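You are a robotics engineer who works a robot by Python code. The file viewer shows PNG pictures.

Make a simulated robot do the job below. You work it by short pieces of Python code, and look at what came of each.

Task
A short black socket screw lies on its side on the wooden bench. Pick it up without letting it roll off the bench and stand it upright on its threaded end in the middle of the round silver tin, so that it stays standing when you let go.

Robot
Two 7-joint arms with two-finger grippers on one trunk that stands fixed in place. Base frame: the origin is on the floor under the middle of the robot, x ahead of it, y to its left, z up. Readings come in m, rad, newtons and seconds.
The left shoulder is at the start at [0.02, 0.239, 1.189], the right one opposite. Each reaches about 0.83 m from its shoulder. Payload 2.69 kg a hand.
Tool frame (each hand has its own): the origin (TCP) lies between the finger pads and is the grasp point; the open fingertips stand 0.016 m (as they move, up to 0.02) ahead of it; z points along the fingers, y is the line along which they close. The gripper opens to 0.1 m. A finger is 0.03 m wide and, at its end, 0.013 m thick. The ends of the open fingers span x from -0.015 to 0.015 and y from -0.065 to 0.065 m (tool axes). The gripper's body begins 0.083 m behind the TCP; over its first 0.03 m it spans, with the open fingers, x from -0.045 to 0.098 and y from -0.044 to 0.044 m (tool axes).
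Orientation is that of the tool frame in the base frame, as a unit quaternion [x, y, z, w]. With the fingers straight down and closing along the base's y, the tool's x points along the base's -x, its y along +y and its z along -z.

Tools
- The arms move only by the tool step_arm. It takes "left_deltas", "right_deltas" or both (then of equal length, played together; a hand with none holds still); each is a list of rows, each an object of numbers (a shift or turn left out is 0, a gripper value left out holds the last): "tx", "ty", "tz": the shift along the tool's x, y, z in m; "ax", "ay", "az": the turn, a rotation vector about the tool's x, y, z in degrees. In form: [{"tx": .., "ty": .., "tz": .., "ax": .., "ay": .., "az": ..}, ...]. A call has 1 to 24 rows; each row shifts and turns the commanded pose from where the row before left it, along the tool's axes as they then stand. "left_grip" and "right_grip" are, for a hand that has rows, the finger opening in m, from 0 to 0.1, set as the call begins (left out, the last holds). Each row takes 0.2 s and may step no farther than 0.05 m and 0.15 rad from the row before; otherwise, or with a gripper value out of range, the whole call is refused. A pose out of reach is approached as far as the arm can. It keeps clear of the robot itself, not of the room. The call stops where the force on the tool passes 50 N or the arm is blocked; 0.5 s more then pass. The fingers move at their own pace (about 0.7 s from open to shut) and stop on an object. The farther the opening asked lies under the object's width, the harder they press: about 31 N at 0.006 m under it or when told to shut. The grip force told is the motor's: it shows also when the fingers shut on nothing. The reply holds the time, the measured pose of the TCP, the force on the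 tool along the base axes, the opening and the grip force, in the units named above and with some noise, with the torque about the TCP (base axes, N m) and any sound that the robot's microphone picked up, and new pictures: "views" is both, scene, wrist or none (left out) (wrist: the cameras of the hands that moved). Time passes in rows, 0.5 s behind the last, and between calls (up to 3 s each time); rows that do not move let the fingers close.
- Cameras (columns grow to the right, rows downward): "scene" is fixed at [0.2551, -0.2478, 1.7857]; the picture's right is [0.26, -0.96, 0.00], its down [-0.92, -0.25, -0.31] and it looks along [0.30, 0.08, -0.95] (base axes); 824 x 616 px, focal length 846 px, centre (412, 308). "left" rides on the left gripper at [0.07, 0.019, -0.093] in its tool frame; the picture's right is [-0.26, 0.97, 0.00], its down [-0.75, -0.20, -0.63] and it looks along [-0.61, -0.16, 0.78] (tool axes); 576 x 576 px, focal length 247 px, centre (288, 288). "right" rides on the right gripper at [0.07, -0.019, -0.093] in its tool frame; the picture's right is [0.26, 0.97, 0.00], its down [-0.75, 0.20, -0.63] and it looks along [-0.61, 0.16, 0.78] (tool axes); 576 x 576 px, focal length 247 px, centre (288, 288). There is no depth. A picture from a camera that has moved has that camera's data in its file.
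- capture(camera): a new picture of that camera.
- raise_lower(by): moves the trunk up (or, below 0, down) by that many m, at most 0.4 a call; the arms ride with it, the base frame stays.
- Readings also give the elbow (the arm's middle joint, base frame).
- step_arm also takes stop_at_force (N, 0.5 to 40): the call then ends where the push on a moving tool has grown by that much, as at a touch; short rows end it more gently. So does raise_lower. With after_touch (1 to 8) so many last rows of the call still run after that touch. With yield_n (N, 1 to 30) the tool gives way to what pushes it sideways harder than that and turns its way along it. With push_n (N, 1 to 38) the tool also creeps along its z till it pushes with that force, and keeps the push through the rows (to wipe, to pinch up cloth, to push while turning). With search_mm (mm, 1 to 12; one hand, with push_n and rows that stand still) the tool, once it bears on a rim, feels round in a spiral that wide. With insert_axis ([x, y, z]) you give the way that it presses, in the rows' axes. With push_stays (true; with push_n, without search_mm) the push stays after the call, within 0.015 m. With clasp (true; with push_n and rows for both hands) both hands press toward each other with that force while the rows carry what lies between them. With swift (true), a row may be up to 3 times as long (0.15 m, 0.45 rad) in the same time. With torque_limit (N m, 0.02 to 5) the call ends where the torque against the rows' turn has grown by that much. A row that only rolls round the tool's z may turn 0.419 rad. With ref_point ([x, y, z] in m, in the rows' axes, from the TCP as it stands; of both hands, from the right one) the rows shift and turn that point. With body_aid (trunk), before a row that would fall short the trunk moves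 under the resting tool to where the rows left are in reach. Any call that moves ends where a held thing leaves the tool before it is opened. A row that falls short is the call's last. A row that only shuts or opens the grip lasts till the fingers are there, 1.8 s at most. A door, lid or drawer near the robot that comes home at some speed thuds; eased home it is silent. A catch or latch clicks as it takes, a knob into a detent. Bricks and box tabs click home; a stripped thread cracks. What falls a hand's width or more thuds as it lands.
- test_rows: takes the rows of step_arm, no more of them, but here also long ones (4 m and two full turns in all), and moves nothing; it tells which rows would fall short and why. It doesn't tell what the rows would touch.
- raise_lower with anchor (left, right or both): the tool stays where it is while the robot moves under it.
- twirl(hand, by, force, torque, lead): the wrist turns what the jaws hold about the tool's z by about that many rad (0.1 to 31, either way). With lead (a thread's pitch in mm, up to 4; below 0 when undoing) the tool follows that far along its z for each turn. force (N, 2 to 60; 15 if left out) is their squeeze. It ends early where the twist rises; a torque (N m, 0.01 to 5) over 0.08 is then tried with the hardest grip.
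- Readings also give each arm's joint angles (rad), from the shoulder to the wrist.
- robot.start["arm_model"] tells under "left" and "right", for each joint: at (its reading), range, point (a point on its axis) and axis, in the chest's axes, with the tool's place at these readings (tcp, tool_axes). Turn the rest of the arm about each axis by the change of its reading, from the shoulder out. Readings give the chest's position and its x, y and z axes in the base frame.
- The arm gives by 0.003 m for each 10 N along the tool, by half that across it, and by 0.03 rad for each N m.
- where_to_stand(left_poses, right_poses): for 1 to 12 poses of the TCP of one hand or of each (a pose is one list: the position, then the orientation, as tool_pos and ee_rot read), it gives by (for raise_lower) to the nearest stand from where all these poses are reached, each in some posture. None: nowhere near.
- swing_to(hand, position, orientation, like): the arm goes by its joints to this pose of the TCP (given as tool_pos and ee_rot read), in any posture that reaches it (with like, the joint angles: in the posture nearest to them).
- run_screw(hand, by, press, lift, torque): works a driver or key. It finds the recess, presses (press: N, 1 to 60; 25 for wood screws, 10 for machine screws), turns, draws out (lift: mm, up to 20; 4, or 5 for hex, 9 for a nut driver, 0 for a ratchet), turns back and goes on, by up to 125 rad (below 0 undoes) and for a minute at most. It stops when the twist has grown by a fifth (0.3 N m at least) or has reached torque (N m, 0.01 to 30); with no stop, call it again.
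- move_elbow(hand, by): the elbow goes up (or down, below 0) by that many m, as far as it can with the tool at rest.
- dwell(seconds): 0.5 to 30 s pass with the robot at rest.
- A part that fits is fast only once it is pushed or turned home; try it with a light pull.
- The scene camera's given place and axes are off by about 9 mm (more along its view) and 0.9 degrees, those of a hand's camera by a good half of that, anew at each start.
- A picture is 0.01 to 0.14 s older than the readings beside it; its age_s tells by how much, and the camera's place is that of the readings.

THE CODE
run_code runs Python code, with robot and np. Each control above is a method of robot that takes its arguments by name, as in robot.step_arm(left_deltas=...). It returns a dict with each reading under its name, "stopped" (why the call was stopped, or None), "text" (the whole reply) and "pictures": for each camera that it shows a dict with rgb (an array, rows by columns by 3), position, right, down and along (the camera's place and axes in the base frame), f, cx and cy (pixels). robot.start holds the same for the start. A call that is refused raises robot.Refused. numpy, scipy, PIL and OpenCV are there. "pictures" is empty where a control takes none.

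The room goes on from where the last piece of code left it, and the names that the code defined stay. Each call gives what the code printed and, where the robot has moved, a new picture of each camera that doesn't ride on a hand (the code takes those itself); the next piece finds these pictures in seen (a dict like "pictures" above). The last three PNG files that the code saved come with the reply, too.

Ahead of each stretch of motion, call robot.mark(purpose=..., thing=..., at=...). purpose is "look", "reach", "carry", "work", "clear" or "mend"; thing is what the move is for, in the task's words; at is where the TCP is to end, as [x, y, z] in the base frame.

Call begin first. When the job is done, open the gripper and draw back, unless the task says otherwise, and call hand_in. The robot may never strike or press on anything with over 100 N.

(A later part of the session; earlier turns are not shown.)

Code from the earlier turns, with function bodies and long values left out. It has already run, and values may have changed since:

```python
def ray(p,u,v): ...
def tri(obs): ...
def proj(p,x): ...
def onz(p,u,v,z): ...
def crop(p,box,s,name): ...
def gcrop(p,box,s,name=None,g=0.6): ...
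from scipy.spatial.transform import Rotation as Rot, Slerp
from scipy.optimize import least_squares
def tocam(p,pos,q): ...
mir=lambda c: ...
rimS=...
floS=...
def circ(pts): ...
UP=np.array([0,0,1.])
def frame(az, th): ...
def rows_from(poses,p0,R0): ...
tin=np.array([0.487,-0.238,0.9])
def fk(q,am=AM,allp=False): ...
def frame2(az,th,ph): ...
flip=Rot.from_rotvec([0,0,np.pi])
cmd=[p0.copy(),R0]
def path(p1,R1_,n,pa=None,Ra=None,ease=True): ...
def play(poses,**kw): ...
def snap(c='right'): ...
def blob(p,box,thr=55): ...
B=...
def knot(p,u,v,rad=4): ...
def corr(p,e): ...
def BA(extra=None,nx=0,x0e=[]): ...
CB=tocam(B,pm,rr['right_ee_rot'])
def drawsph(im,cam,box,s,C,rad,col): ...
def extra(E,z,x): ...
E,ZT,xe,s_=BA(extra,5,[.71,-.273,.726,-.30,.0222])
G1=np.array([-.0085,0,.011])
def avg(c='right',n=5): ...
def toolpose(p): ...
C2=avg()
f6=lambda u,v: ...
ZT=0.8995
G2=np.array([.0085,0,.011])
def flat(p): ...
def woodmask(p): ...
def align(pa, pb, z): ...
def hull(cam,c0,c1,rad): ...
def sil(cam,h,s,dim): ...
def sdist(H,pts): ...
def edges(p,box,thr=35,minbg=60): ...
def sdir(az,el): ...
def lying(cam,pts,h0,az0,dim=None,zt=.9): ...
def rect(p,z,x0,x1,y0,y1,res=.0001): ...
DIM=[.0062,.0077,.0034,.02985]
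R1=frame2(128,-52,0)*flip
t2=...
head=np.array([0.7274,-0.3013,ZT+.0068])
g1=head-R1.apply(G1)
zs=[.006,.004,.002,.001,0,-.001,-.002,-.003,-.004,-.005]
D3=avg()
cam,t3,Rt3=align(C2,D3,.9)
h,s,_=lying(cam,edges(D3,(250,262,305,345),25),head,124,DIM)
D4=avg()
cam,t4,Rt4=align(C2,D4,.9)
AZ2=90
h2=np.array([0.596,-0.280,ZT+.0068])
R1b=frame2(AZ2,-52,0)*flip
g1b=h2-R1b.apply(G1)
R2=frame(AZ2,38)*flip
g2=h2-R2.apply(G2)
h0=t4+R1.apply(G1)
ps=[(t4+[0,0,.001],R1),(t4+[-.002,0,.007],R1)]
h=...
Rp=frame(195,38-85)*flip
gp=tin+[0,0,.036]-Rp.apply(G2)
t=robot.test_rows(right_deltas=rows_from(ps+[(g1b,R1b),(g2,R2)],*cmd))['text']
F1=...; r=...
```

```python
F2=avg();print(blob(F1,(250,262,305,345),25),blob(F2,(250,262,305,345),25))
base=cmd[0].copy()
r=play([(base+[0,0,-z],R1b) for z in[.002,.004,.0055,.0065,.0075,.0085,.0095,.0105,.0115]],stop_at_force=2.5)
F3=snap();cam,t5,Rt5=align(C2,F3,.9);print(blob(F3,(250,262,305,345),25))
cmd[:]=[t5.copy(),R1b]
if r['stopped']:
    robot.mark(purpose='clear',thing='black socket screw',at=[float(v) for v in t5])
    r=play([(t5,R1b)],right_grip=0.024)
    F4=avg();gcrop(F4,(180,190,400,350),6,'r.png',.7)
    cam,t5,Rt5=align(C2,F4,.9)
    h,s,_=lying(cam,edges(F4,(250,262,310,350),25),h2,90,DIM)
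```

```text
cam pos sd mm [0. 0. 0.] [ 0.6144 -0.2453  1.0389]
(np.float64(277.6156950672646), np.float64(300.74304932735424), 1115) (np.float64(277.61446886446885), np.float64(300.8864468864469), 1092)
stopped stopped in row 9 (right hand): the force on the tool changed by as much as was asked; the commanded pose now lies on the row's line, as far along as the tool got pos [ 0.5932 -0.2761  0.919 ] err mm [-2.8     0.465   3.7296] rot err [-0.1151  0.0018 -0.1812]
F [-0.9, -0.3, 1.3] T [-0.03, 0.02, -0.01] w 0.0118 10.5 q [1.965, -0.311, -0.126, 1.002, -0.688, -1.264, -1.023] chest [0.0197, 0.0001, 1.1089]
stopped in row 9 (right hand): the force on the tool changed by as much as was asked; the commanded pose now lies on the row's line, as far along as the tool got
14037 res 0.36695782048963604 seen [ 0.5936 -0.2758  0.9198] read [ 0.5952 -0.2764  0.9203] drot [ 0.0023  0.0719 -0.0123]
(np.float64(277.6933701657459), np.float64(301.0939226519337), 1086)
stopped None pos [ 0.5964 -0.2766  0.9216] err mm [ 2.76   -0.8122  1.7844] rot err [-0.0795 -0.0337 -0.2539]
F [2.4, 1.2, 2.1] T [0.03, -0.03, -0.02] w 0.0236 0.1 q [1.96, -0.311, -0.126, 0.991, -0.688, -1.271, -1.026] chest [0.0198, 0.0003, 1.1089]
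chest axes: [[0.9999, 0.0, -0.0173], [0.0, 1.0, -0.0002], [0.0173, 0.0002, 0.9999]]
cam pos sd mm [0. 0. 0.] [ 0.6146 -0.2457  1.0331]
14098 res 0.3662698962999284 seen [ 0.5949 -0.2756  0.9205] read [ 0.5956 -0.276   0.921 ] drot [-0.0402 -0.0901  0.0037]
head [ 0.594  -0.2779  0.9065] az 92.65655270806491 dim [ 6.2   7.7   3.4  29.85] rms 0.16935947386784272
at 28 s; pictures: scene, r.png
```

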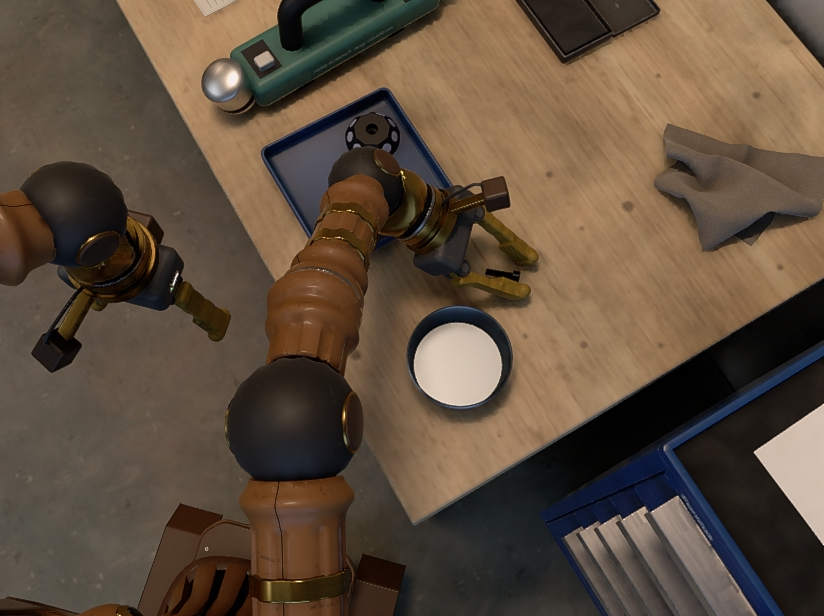

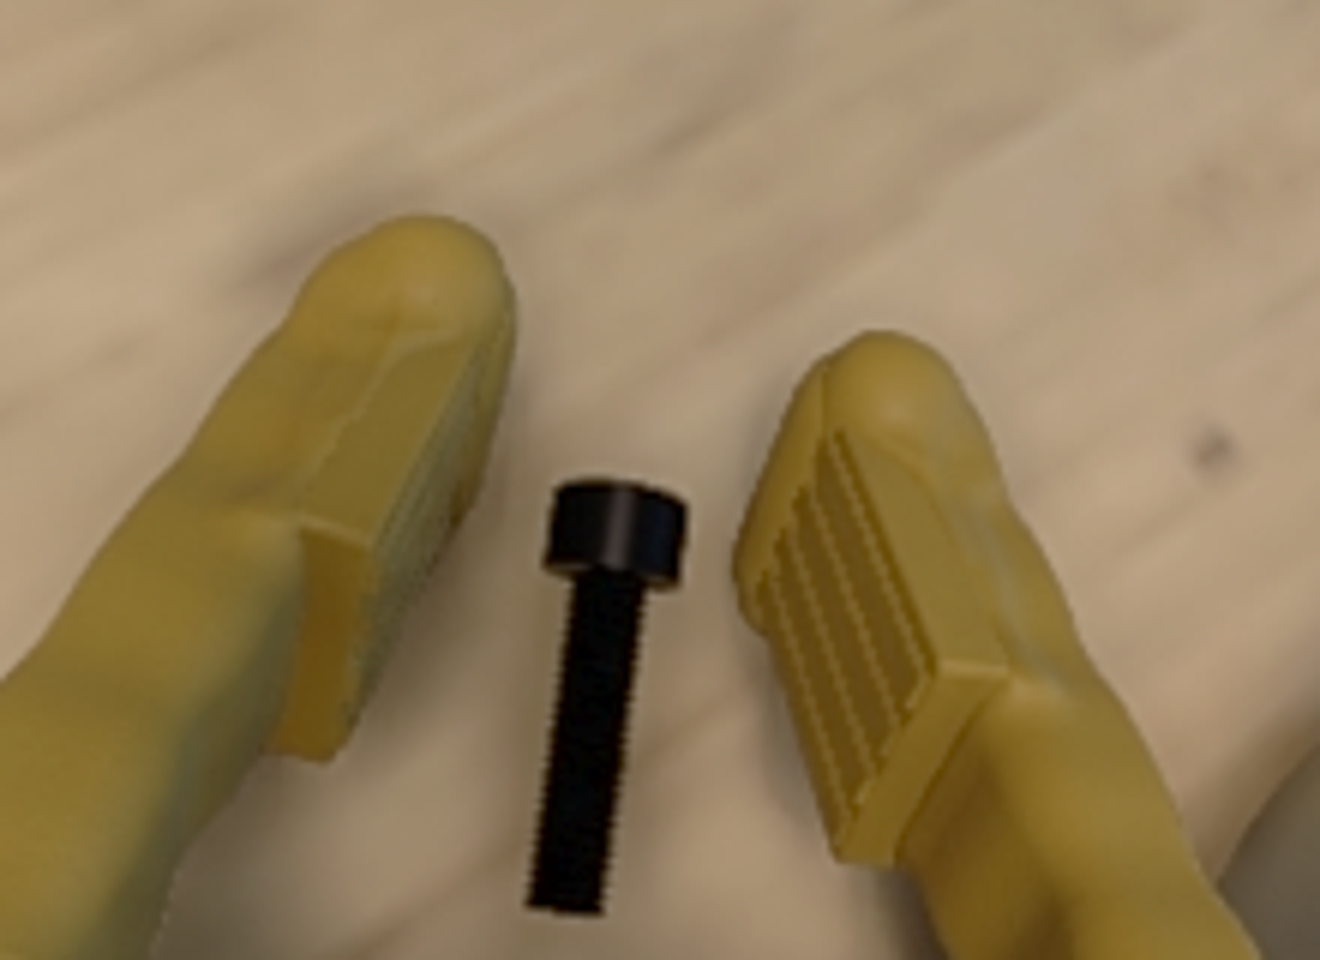

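```python
h2=np.array([0.594,-0.2779,ZT+.0068]);AZ2=92.7;TH2=38
cmd[:]=[t5+[0,0,-.001],Rt5]
R2=frame(AZ2,TH2)*flip;g2=h2-R2.apply(G2)
Gc=np.array([0,0,.0125]);ca=cmd[0]+cmd[1].apply(Gc);cb=g2+R2.apply(Gc)
ps=[];n=14
for i,(c,Rr) in enumerate(path(cb,R2,n,pa=ca)):
    lift=min(.004*(i+1),.008)
    c=c.copy();c[2]=ZT+.0065+lift+np.hypot(.0085*Rr.apply([1,0,0])[2],.002)
    ps.append((c-Rr.apply(Gc),Rr))
t=robot.test_rows(right_deltas=rows_from(ps+[(g2-[0,0,.005],R2)],*cmd))['text'];print(t)
if 'short' not in t:
    robot.mark(purpose='reach',thing='black socket screw',at=[float(v) for v in g2])
    r=play(ps,right_grip=0.03)
    H1=avg();gcrop(H1,(0,0,576,576),2,'r.png',.7);gcrop(H1,(200,190,380,320),7,'z.png',.6)
    S5=avg('scene');gcrop(S5,(460,220,560,320),10,'l.png')
```

```text
every row is in reach
stopped None pos [ 0.5946 -0.2794  0.9294] err mm [ 0.5965 -1.4259 -0.0524] rot err [-0.0364  0.3545  0.2503]
F [-0.3, -0.5, 0.3] T [0.02, 0.06, 0.03] w 0.0297 0.0 q [1.927, 0.539, 0.555, 0.88, -0.068, -1.3, -1.827] chest [0.0199, 0.0001, 1.1089]
chest axes: [[0.9998, 0.0, -0.0174], [0.0, 1.0, 0.0], [0.0174, 0.0, 0.9998]]
cam pos sd mm [0. 0. 0.] [ 0.619  -0.3901  0.9586]
cam pos sd mm [0. 0. 0.] [ 0.2551 -0.2478  1.7857]
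at 32 s; pictures: scene, r.png, z.png, l.png
```

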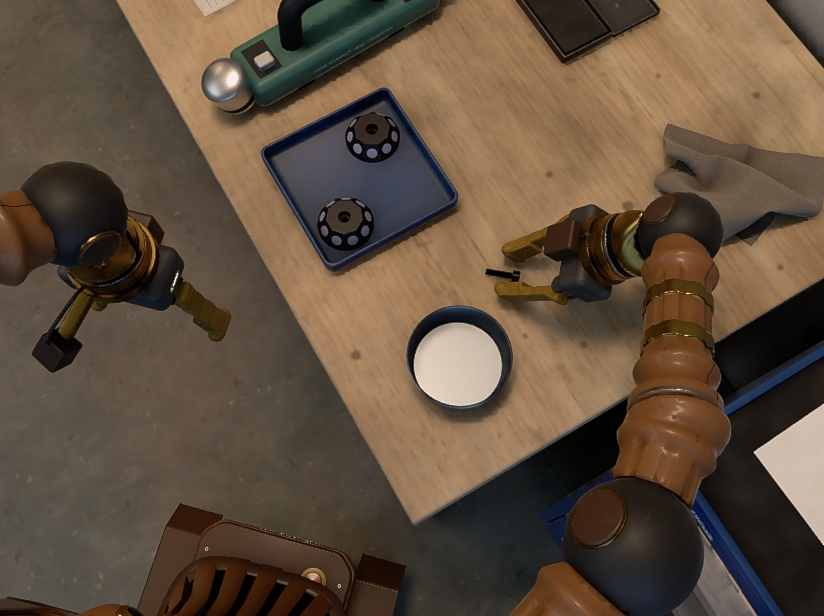

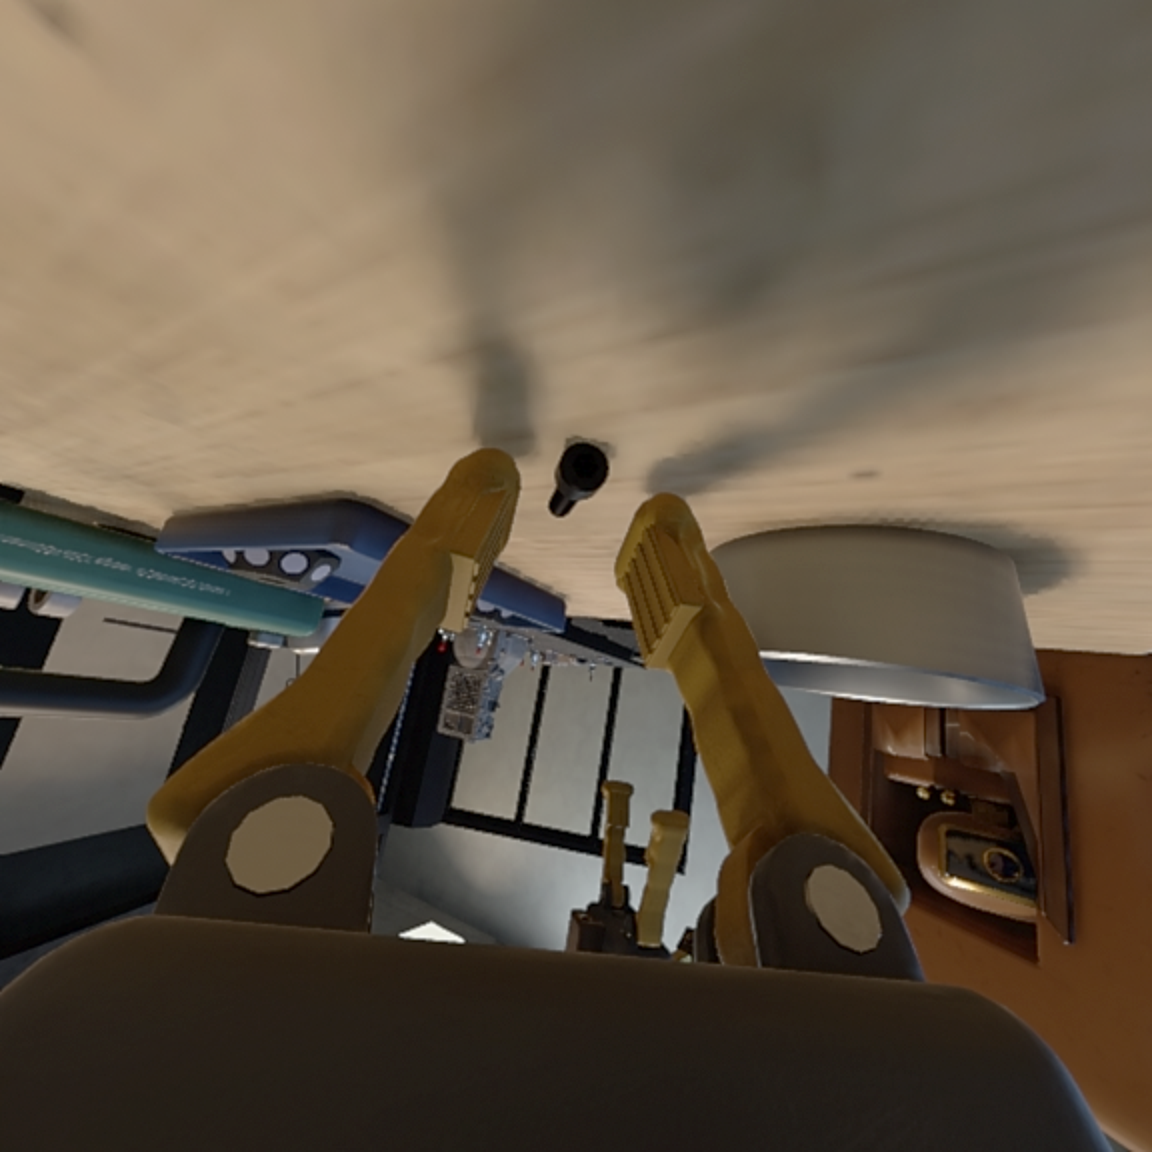

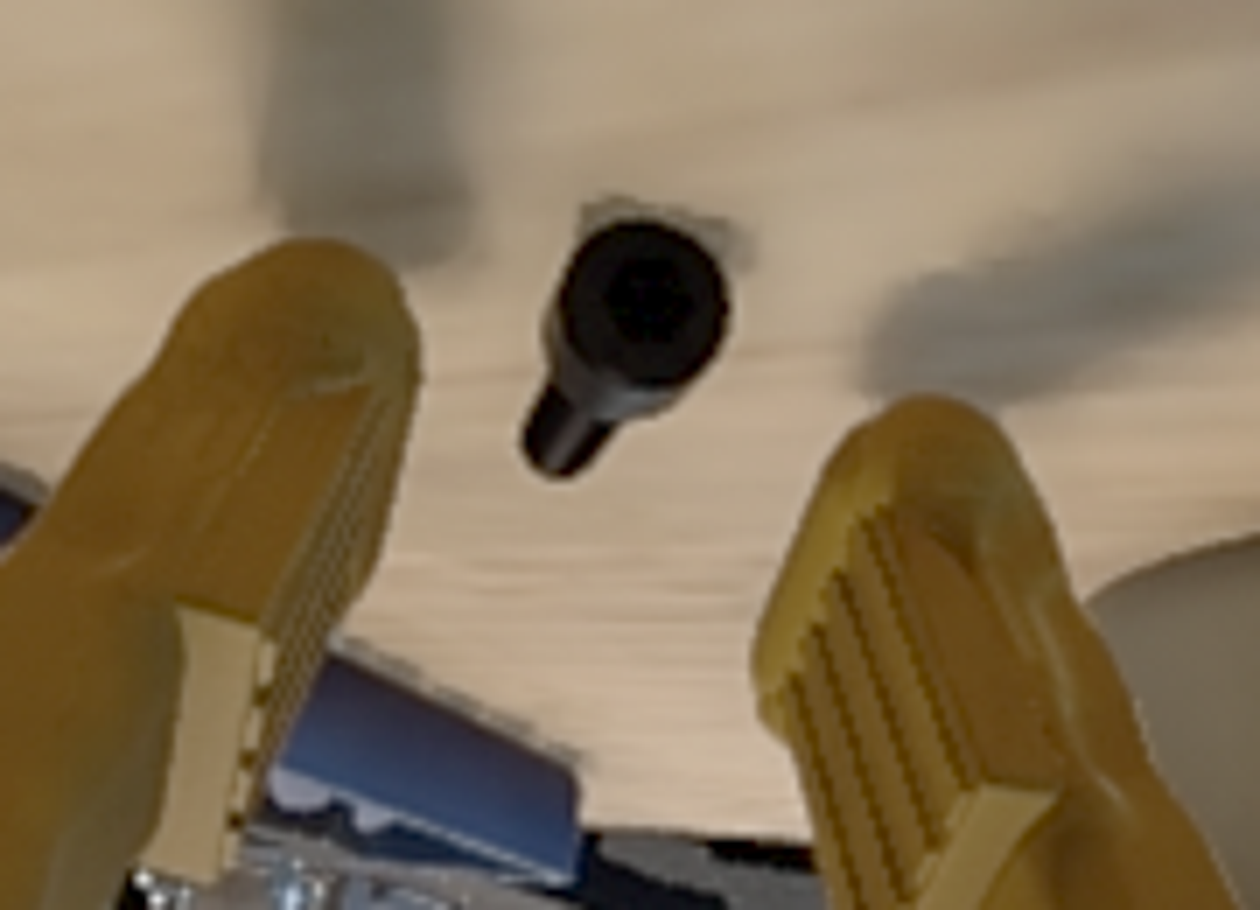

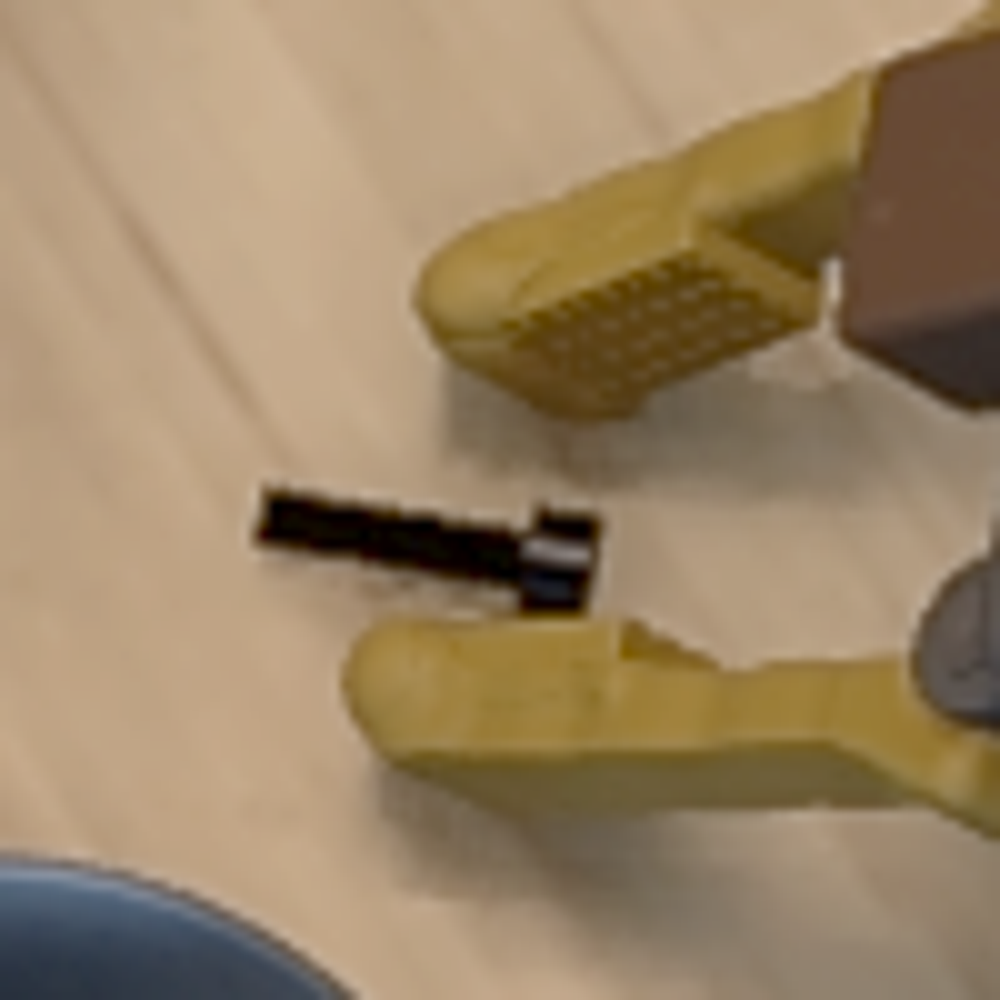

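```python
Sc=corr(S5,E['s']);pt,Rt=toolpose(H1);print(pt)
up=pt+Rt.apply([-.0085,0,.0126])
m=(onz(Sc,507.8,249.8,up[2])+onz(Sc,500.5,288.5,up[2]))/2;print('upper spheres read',up,'scene',m)
hs,ss,_=lying(Sc,edges(S5,(482,264,524,283),40),h2,92,DIM)
def edges2(p,box,frac=.55):
    g=p['rgb'].astype(float).mean(2);sub=g[box[1]:box[3],box[0]:box[2]]
    return edges(p,box,thr=frac*np.median(sub),minbg=.75*np.median(sub))
eH=edges2(H1,(268,215,310,264))
H1c=corr(H1,E['r']);lying(H1c,eH,h2,92,DIM)
def free(cam,pts,h0,s0,dim=DIM,prior=None):
    a=np.cross(s0,[.3,.9,.1]);a/=np.linalg.norm(a);b=np.cross(s0,a)
    def un(x):
        s=s0+a*x[3]+b*x[4];return x[:3],s/np.linalg.norm(s)
    def res(x):
        r=sdist(sil(cam,*un(x),dim),pts)
        return r if prior is None else np.r_[r,(x[:3]-h0)/prior*.3]
    s=least_squares(res,np.r_[h0,0,0],x_scale=[.001]*3+[.03]*2,loss='soft_l1',f_scale=.3)
    h,sv=un(s.x);print('free',h,sv,'rms',np.std(s.fun),len(pts));return h,sv
h,s=free(H1c,eH,h2,sdir(np.radians(92.7),-.095));print(np.degrees([np.arctan2(s[1],s[0]),np.arcsin(s[2])]))
# tin
F1c=align(C2,F2,.9)[0]
rimF=np.array([(966,567),(905,580),(860,612),(826,665),(808,730),(1030,580),(1090,623),(1135,685),(1120,1026),(1065,1055)])/2
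floF=np.array([(885,617),(930,634),(975,682),(1000,740),(1007,795),(998,850),(965,905),(920,932)])/2
rimB=np.array([(975,652),(1040,668),(1090,715),(1105,765),(1085,830),(1030,885),(950,918),(910,668),(860,698),(826,742)])/2
floB=np.array([(975,668),(997,720),(980,775),(935,820),(885,836)])/2
rimH=np.array([(1045,697),(1020,708),(960,708),(880,702),(800,690)])/2
for z in[.935,.94,.945]: print('rim',z,[circ(np.array([onz(c,*u,z) for u in U])) for c,U in[(Sc,rimS),(F1c,rimF),(corr(B,E['r']),rimB)]])
for z in[.9,.902,.905]: print('floor',z,[circ(np.array([onz(c,*u,z) for u in U])) for c,U in[(Sc,floS),(F1c,floF),(corr(B,E['r']),floB)]])
```

```text
[ 0.594  -0.2791  0.9288]
upper spheres read [ 0.5932 -0.2646  0.9241] scene [ 0.593  -0.2635  0.9241]
head [ 0.5942 -0.2783  0.9065] az 92.11898876844556 dim [ 6.2   7.7   3.4  29.85] rms 0.2414180235586746
head [ 0.5949 -0.2792  0.9065] az 92.93287598819015 dim [ 6.2   7.7   3.4  29.85] rms 0.9204188820154715
free [ 0.5956 -0.2824  0.9082] [-0.0544  0.9959 -0.0725] rms 0.860961332841494 96
[93.1271 -4.1597]
14731 res 0.36826844976493955 seen [ 0.5941 -0.2765  0.9272] read [ 0.5951 -0.2757  0.9269] drot [-0.1097  0.0001  0.0055]
rim 0.935 [array([ 0.4829, -0.2397,  0.0548,  0.0007]), array([ 0.4743, -0.2387,  0.058 ,  0.0003]), array([ 0.4725, -0.2392,  0.0573,  0.0006])]
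rim 0.94 [array([ 0.4816, -0.2397,  0.0545,  0.0006]), array([ 0.4808, -0.2389,  0.0553,  0.0003]), array([ 0.4782, -0.2397,  0.0556,  0.0006])]
rim 0.945 [array([ 0.4802, -0.2398,  0.0542,  0.0006]), array([ 0.4872, -0.239 ,  0.0526,  0.0003]), array([ 0.4839, -0.2401,  0.0539,  0.0006])]
floor 0.9 [array([ 0.4841, -0.2395,  0.0468,  0.0005]), array([ 0.4781, -0.2389,  0.0484,  0.0003]), array([ 0.4767, -0.2393,  0.0494,  0.0003])]
floor 0.902 [array([ 0.4836, -0.2395,  0.0467,  0.0005]), array([ 0.48  , -0.239 ,  0.0478,  0.0003]), array([ 0.4786, -0.2394,  0.0489,  0.0003])]
floor 0.905 [array([ 0.4828, -0.2395,  0.0465,  0.0005]), array([ 0.4829, -0.2391,  0.0467,  0.0003]), array([ 0.4813, -0.2396,  0.0482,  0.0003])]
at 32 s; pictures: none, as the robot has not moved
```

```python
cmd[:]=[np.array([0.5938,-0.2783,0.929]),R2]
g2=h2+[0,-.0004,0]-R2.apply(G2);print(g2)
r=play([(g2+[0,0,z],R2) for z in[.006,.003,.0015,0,-.001,-.002,-.002]],stop_at_force=12,right_grip=0.019)
H2=avg();gcrop(H2,(240,205,340,305),10,'z.png',.6);print(toolpose(H2)[0],toolpose(H2)[1].apply([0,1,0]))
S6=avg('scene');gcrop(S6,(460,220,560,320),10,'l.png')
```

```text
[ 0.594  -0.2784  0.9202]
stopped None pos [ 0.5945 -0.2785  0.9203] err mm [ 0.4965 -0.1259  2.0988] rot err [0.4    0.3359 0.5836]
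F [-2.3, 1.2, 4.3] T [0.01, -0.02, 0.02] w 0.0182 0.0 q [1.904, 0.538, 0.56, 0.864, -0.063, -1.3, -1.841] chest [0.019, 0.0004, 1.1087]
chest axes: [[0.9999, 0.0, -0.0168], [0.0, 1.0, -0.0001], [0.0168, 0.0001, 0.9999]]
cam pos sd mm [0. 0. 0.] [ 0.6192 -0.3906  0.9506]
[ 0.5939 -0.2795  0.9212] [-0.9985 -0.0545  0.0072]
cam pos sd mm [0. 0. 0.] [ 0.2551 -0.2478  1.7857]
at 33 s; pictures: scene, z.png, l.png
```

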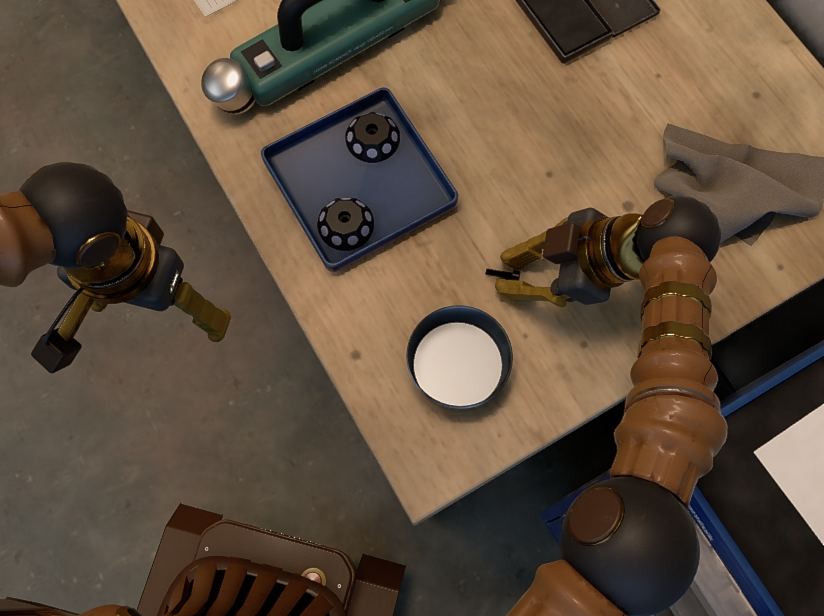

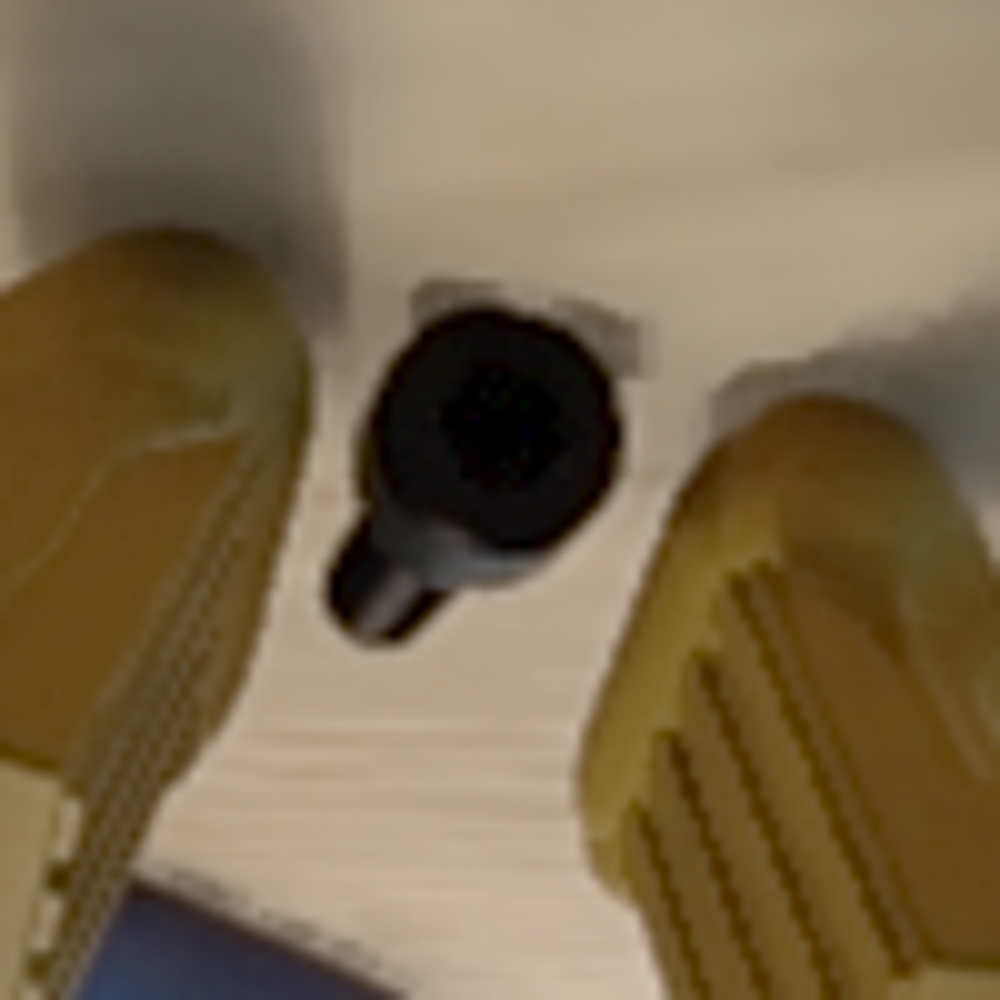

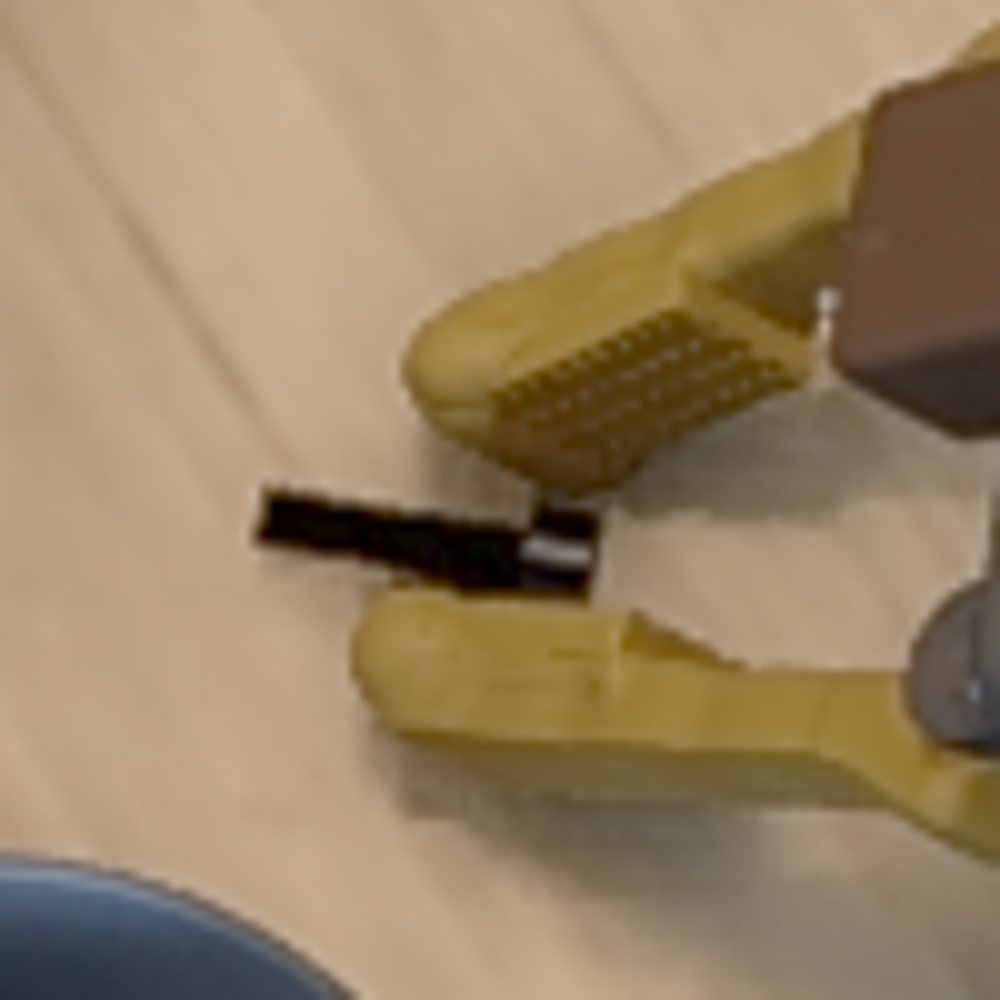

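```python
r=play([(cmd[0]+[0,-.0006,-.0008],R2)]*3,right_grip=0.0085)
H3=avg();gcrop(H3,(240,205,340,305),10,'z.png',.6);print(toolpose(H3)[0],toolpose(H3)[1].apply([0,1,0]))
S7=avg('scene');gcrop(S7,(460,220,560,320),10,'l.png')
```

```text
stopped None pos [ 0.5938 -0.2785  0.9205] err mm [-0.2035  0.4741  3.0988] rot err [0.0468 0.0738 0.3237]
F [0.7, -0.1, 4.6] T [0.05, 0.01, -0.01] w 0.0121 14.2 q [1.908, 0.539, 0.559, 0.873, -0.065, -1.29, -1.841] chest [0.0193, 0.0004, 1.1087]
chest axes: [[0.9999, 0.0, -0.017], [0.0, 1.0, -0.0002], [0.017, 0.0002, 0.9999]]
cam pos sd mm [0. 0. 0.] [ 0.6192 -0.3899  0.9509]
[ 0.5941 -0.2789  0.9209] [-0.9986 -0.0532  0.0038]
cam pos sd mm [0. 0. 0.] [ 0.2551 -0.2478  1.7857]
at 35 s; pictures: scene, z.png, l.png
```

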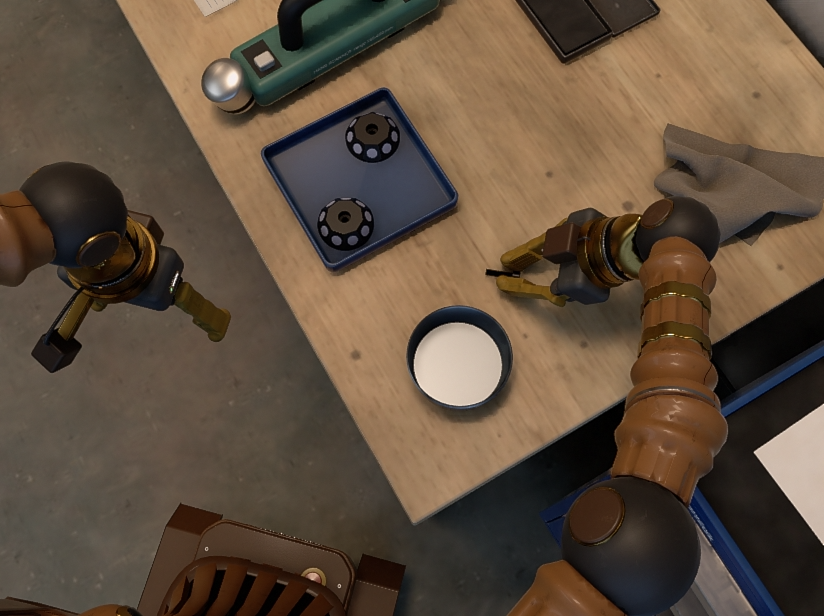

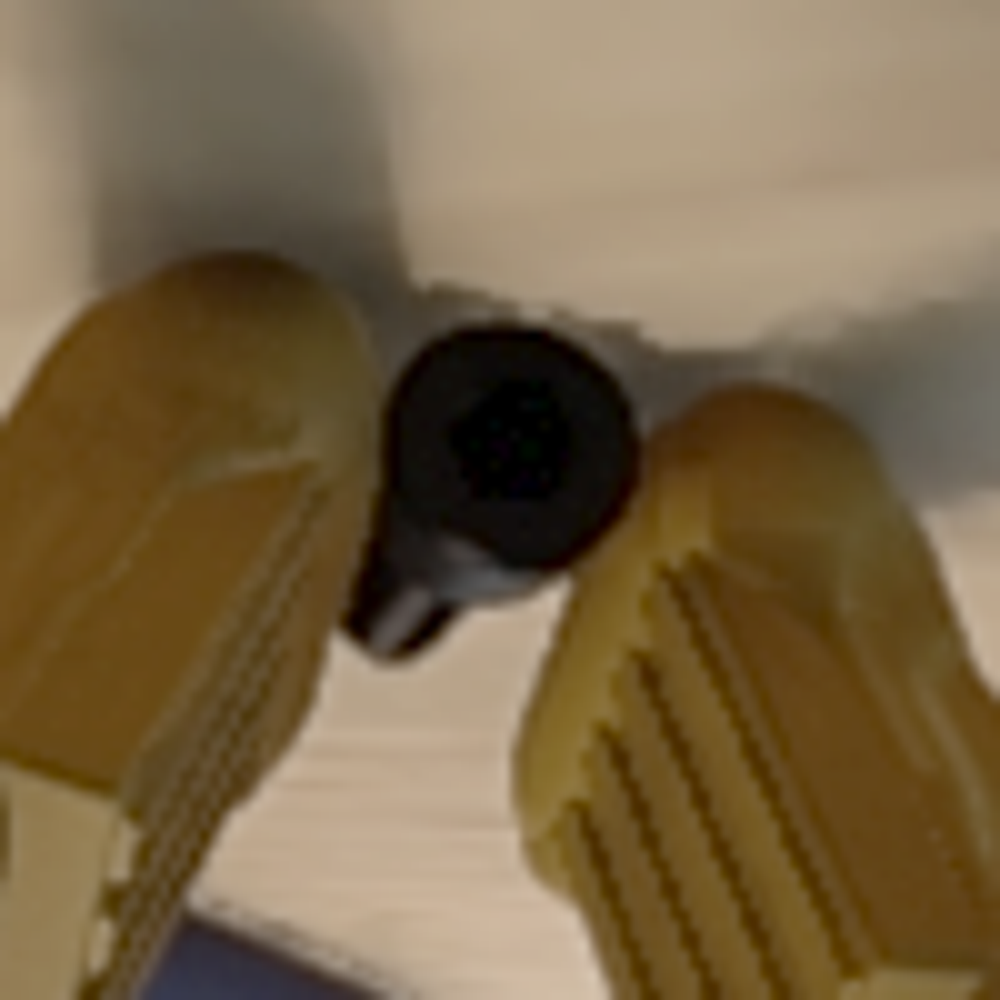

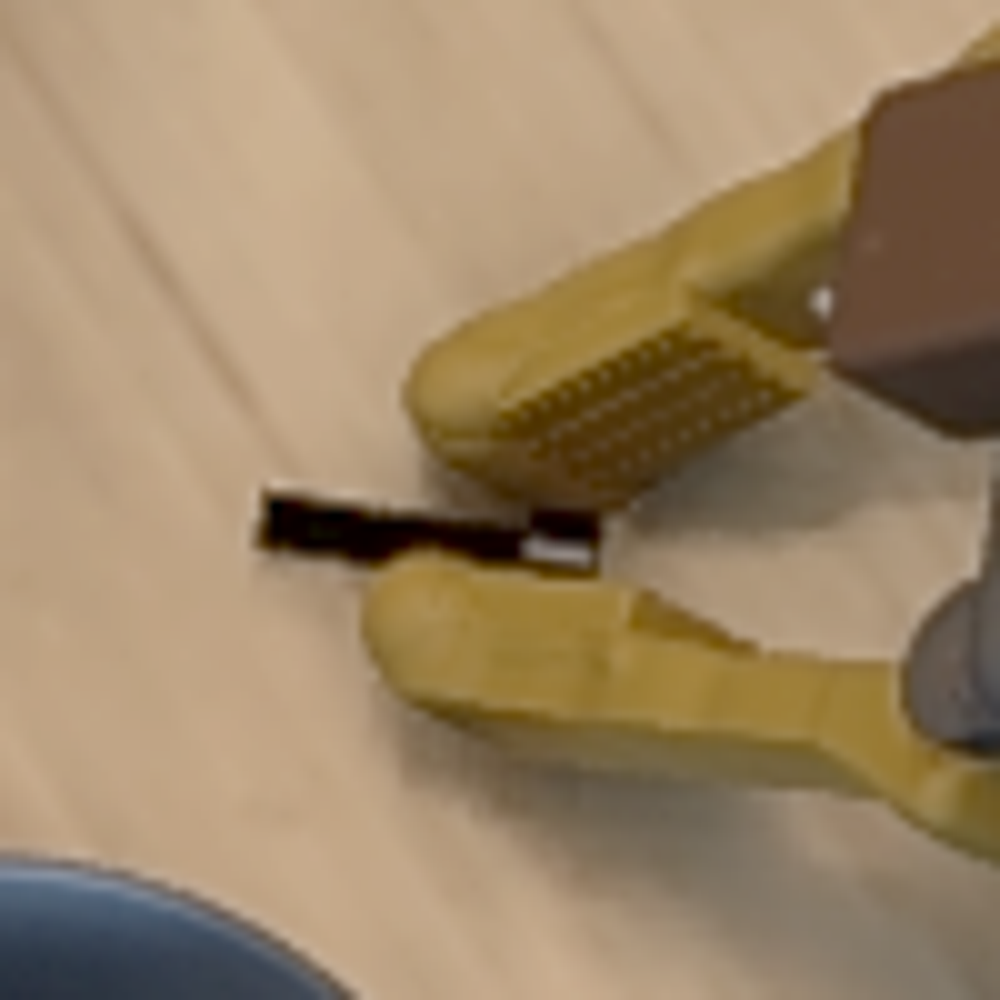

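```python
Ct=corr(CB,E['r'])
def axis_from(uh,ut,cam=Ct,G=G2,s0=None):
    # head top on its ray at the known depth; tip on its ray 38 mm farther
    o,d=ray(cam,*uh);top=o+d*((G-s0*.004-o)@d)
    o,d2=ray(cam,*ut);b=(top-o)@d2;t=b+np.sqrt(b*b-(top-o)@(top-o)+.038**2);s=o+d2*t-top
    s/=np.linalg.norm(s);return top+s*.004,s
f10=lambda u,v:(240+u/10,205+v/10)
pt,Rt=toolpose(H3)
s_geo=Rt.inv().apply(sdir(np.radians(92.5),np.radians(-5.4)))
hT,s_cam=axis_from(f10(513,450),f10(393,610),s0=s_geo)
print(s_geo,s_cam,hT,np.degrees(np.arccos(s_geo@s_cam)))
for p,a,b in[(H2,f10(497,430),f10(378,594)),(H3,f10(513,450),f10(393,610))]:
    s=toolpose(p)[1].apply(axis_from(a,b,s0=s_geo)[1]);print(np.degrees([np.arctan2(s[1],s[0]),np.arcsin(s[2])]))
sT=(s_geo+s_cam)/np.linalg.norm(s_geo+s_cam)
TIN=np.array([0.482,-0.2393,0.904])
def upright(Rr,sT):
    v=Rr.apply(sT);ax=np.cross(v,-UP);return Rot.from_rotvec(ax/np.linalg.norm(ax)*np.arcsin(np.linalg.norm(ax)))*Rr
Rp=upright(frame(205,TH2-85)*flip,sT)
h0=cmd[0]+R2.apply(hT);h1=TIN+[0,0,.034+.045]
def carry(Rp,n=26):
    ps=[(cmd[0]+[0,0,.004],R2),(cmd[0]+[0,0,.012],R2)]
    a=h0+[0,0,.012];b=a+[0,0,.10];c=h1+[.01,-.003,.04];sl=Slerp([0,1],Rot.concatenate([R2,Rp]))
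    for t in np.arange(1,n+1)/n:
        h=(1-t)**3*a+3*t*(1-t)**2*b+3*t*t*(1-t)*c+t**3*h1;Rr=sl(min(1,.35*t+.65*(3*t*t-2*t**3)))
        ps.append((h-Rr.apply(hT),Rr))
    return ps
ps=carry(Rp)
body=np.array([[x,y,z] for x in(-.045,.0,.045,.1) for y in(-.05,0,.05) for z in(-.083,-.12)]+[[x,y,z] for x in(-.015,.015) for y,z in((-.02,.018),(.02,.018),(-.035,-.03),(.035,-.03))]+[hT+sT*.034])
for p,Rr in ps:
    W=p+Rr.apply(body);rho=np.linalg.norm(W[:,:2]-TIN[:2],axis=1)
    print(p,'bench',round(W[:,2].min()-ZT,3),'rim',round(np.hypot(rho-.0545,np.maximum(W[:,2]-.9415,0)).min(),3))
print(np.degrees((Rp*R2.inv()).magnitude()))
print(robot.test_rows(right_deltas=rows_from(ps[1::2]+[(ps[-1][0]-[0,0,.05],Rp)],*cmd))['text'])
```

```text
[-0.725  -0.0099  0.6886] [-0.7314  0.0073  0.6819] [ 0.0079 -0.0001  0.0107] 1.1194898740026487
[93.3083 -4.6183]
[93.4879 -4.866 ]
[ 0.594  -0.279   0.9214] bench -0.002 rim 0.038
[ 0.594  -0.279   0.9294] bench 0.006 rim 0.038
[ 0.5933 -0.2786  0.9405] bench 0.017 rim 0.037
[ 0.5916 -0.2779  0.9508] bench 0.027 rim 0.035
[ 0.589  -0.2769  0.9603] bench 0.036 rim 0.034
[ 0.5856 -0.2757  0.969 ] bench 0.044 rim 0.033
[ 0.5815 -0.2742  0.9768] bench 0.051 rim 0.034
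[ 0.5767 -0.2725  0.9838] bench 0.058 rim 0.035
[ 0.5714 -0.2707  0.99  ] bench 0.064 rim 0.036
[ 0.5656 -0.2688  0.9955] bench 0.069 rim 0.037
[ 0.5593 -0.2669  1.0001] bench 0.074 rim 0.036
[ 0.5528 -0.2649  1.004 ] bench 0.076 rim 0.036
[ 0.546  -0.2629  1.0071] bench 0.078 rim 0.036
[ 0.5392 -0.261   1.0095] bench 0.079 rim 0.037
[ 0.5322 -0.2591  1.0112] bench 0.079 rim 0.039
[ 0.5253 -0.2573  1.0123] bench 0.079 rim 0.04
[ 0.5185 -0.2556  1.0127] bench 0.079 rim 0.042
[ 0.5119 -0.254   1.0125] bench 0.078 rim 0.044
[ 0.5056 -0.2525  1.0118] bench 0.077 rim 0.046
[ 0.4996 -0.2511  1.0105] bench 0.075 rim 0.048
[ 0.494  -0.2499  1.0088] bench 0.073 rim 0.049
[ 0.4888 -0.2487  1.0066] bench 0.071 rim 0.048
[ 0.4842 -0.2478  1.0039] bench 0.068 rim 0.047
[ 0.4801 -0.2469  1.0008] bench 0.065 rim 0.045
[ 0.4766 -0.2462  0.9973] bench 0.062 rim 0.044
[ 0.4737 -0.2456  0.9934] bench 0.058 rim 0.042
[ 0.4715 -0.2452  0.9892] bench 0.054 rim 0.04
[ 0.4701 -0.245   0.9846] bench 0.049 rim 0.037
131.4450026358051
every row is in reach
at 35 s; pictures: scene
```

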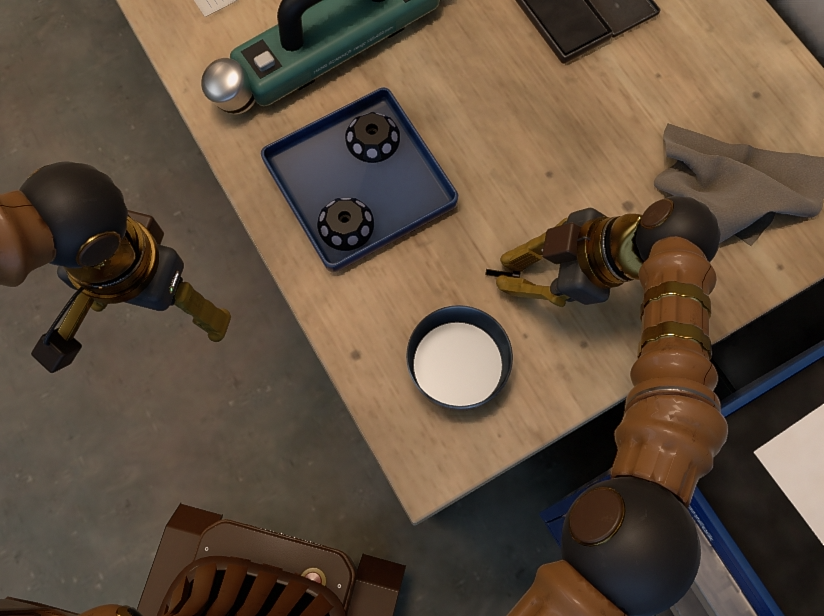

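```python
gp=TIN+[0,0,.034]-Rp.apply(hT)
robot.mark(purpose='carry',thing='black socket screw',at=[float(v) for v in gp])
r=play(carry(Rp,22));print(r['right_elbow'])
J1=avg();gcrop(J1,(240,205,340,305),10,'z.png',.6);gcrop(J1,(0,0,576,576),2,'r.png',.7)
L3=avg('left');u=proj(corr(L3,E['l']),h1).astype(int);print(u);gcrop(L3,(max(u[0]-60,0),u[1]-80,max(u[0]-60,0)+140,u[1]+60),8,'l.png')
```

```text
stopped None pos [ 0.4707 -0.2445  0.9861] err mm [0.6481 0.5026 1.5446] rot err [0.022  0.0409 0.1487]
F [0.7, -0.2, -0.6] T [0.02, -0.01, 0.02] w 0.0121 14.4 q [2.744, 0.117, -0.202, 2.311, -1.045, 0.529, -2.679] chest [0.0181, 0.0008, 1.1104]
chest axes: [[0.9999, 0.0001, -0.0173], [-0.0001, 1.0, 0.0001], [0.0173, -0.0001, 0.9999]]
[0.1692, -0.2818, 1.3945]
cam pos sd mm [0. 0. 0.] [ 0.4449 -0.2365  1.1011]
cam pos sd mm [0. 0. 0.] [0.3584 0.0556 1.1393]
[ 32 343]
at 40 s; pictures: scene, z.png, r.png, l.png
```

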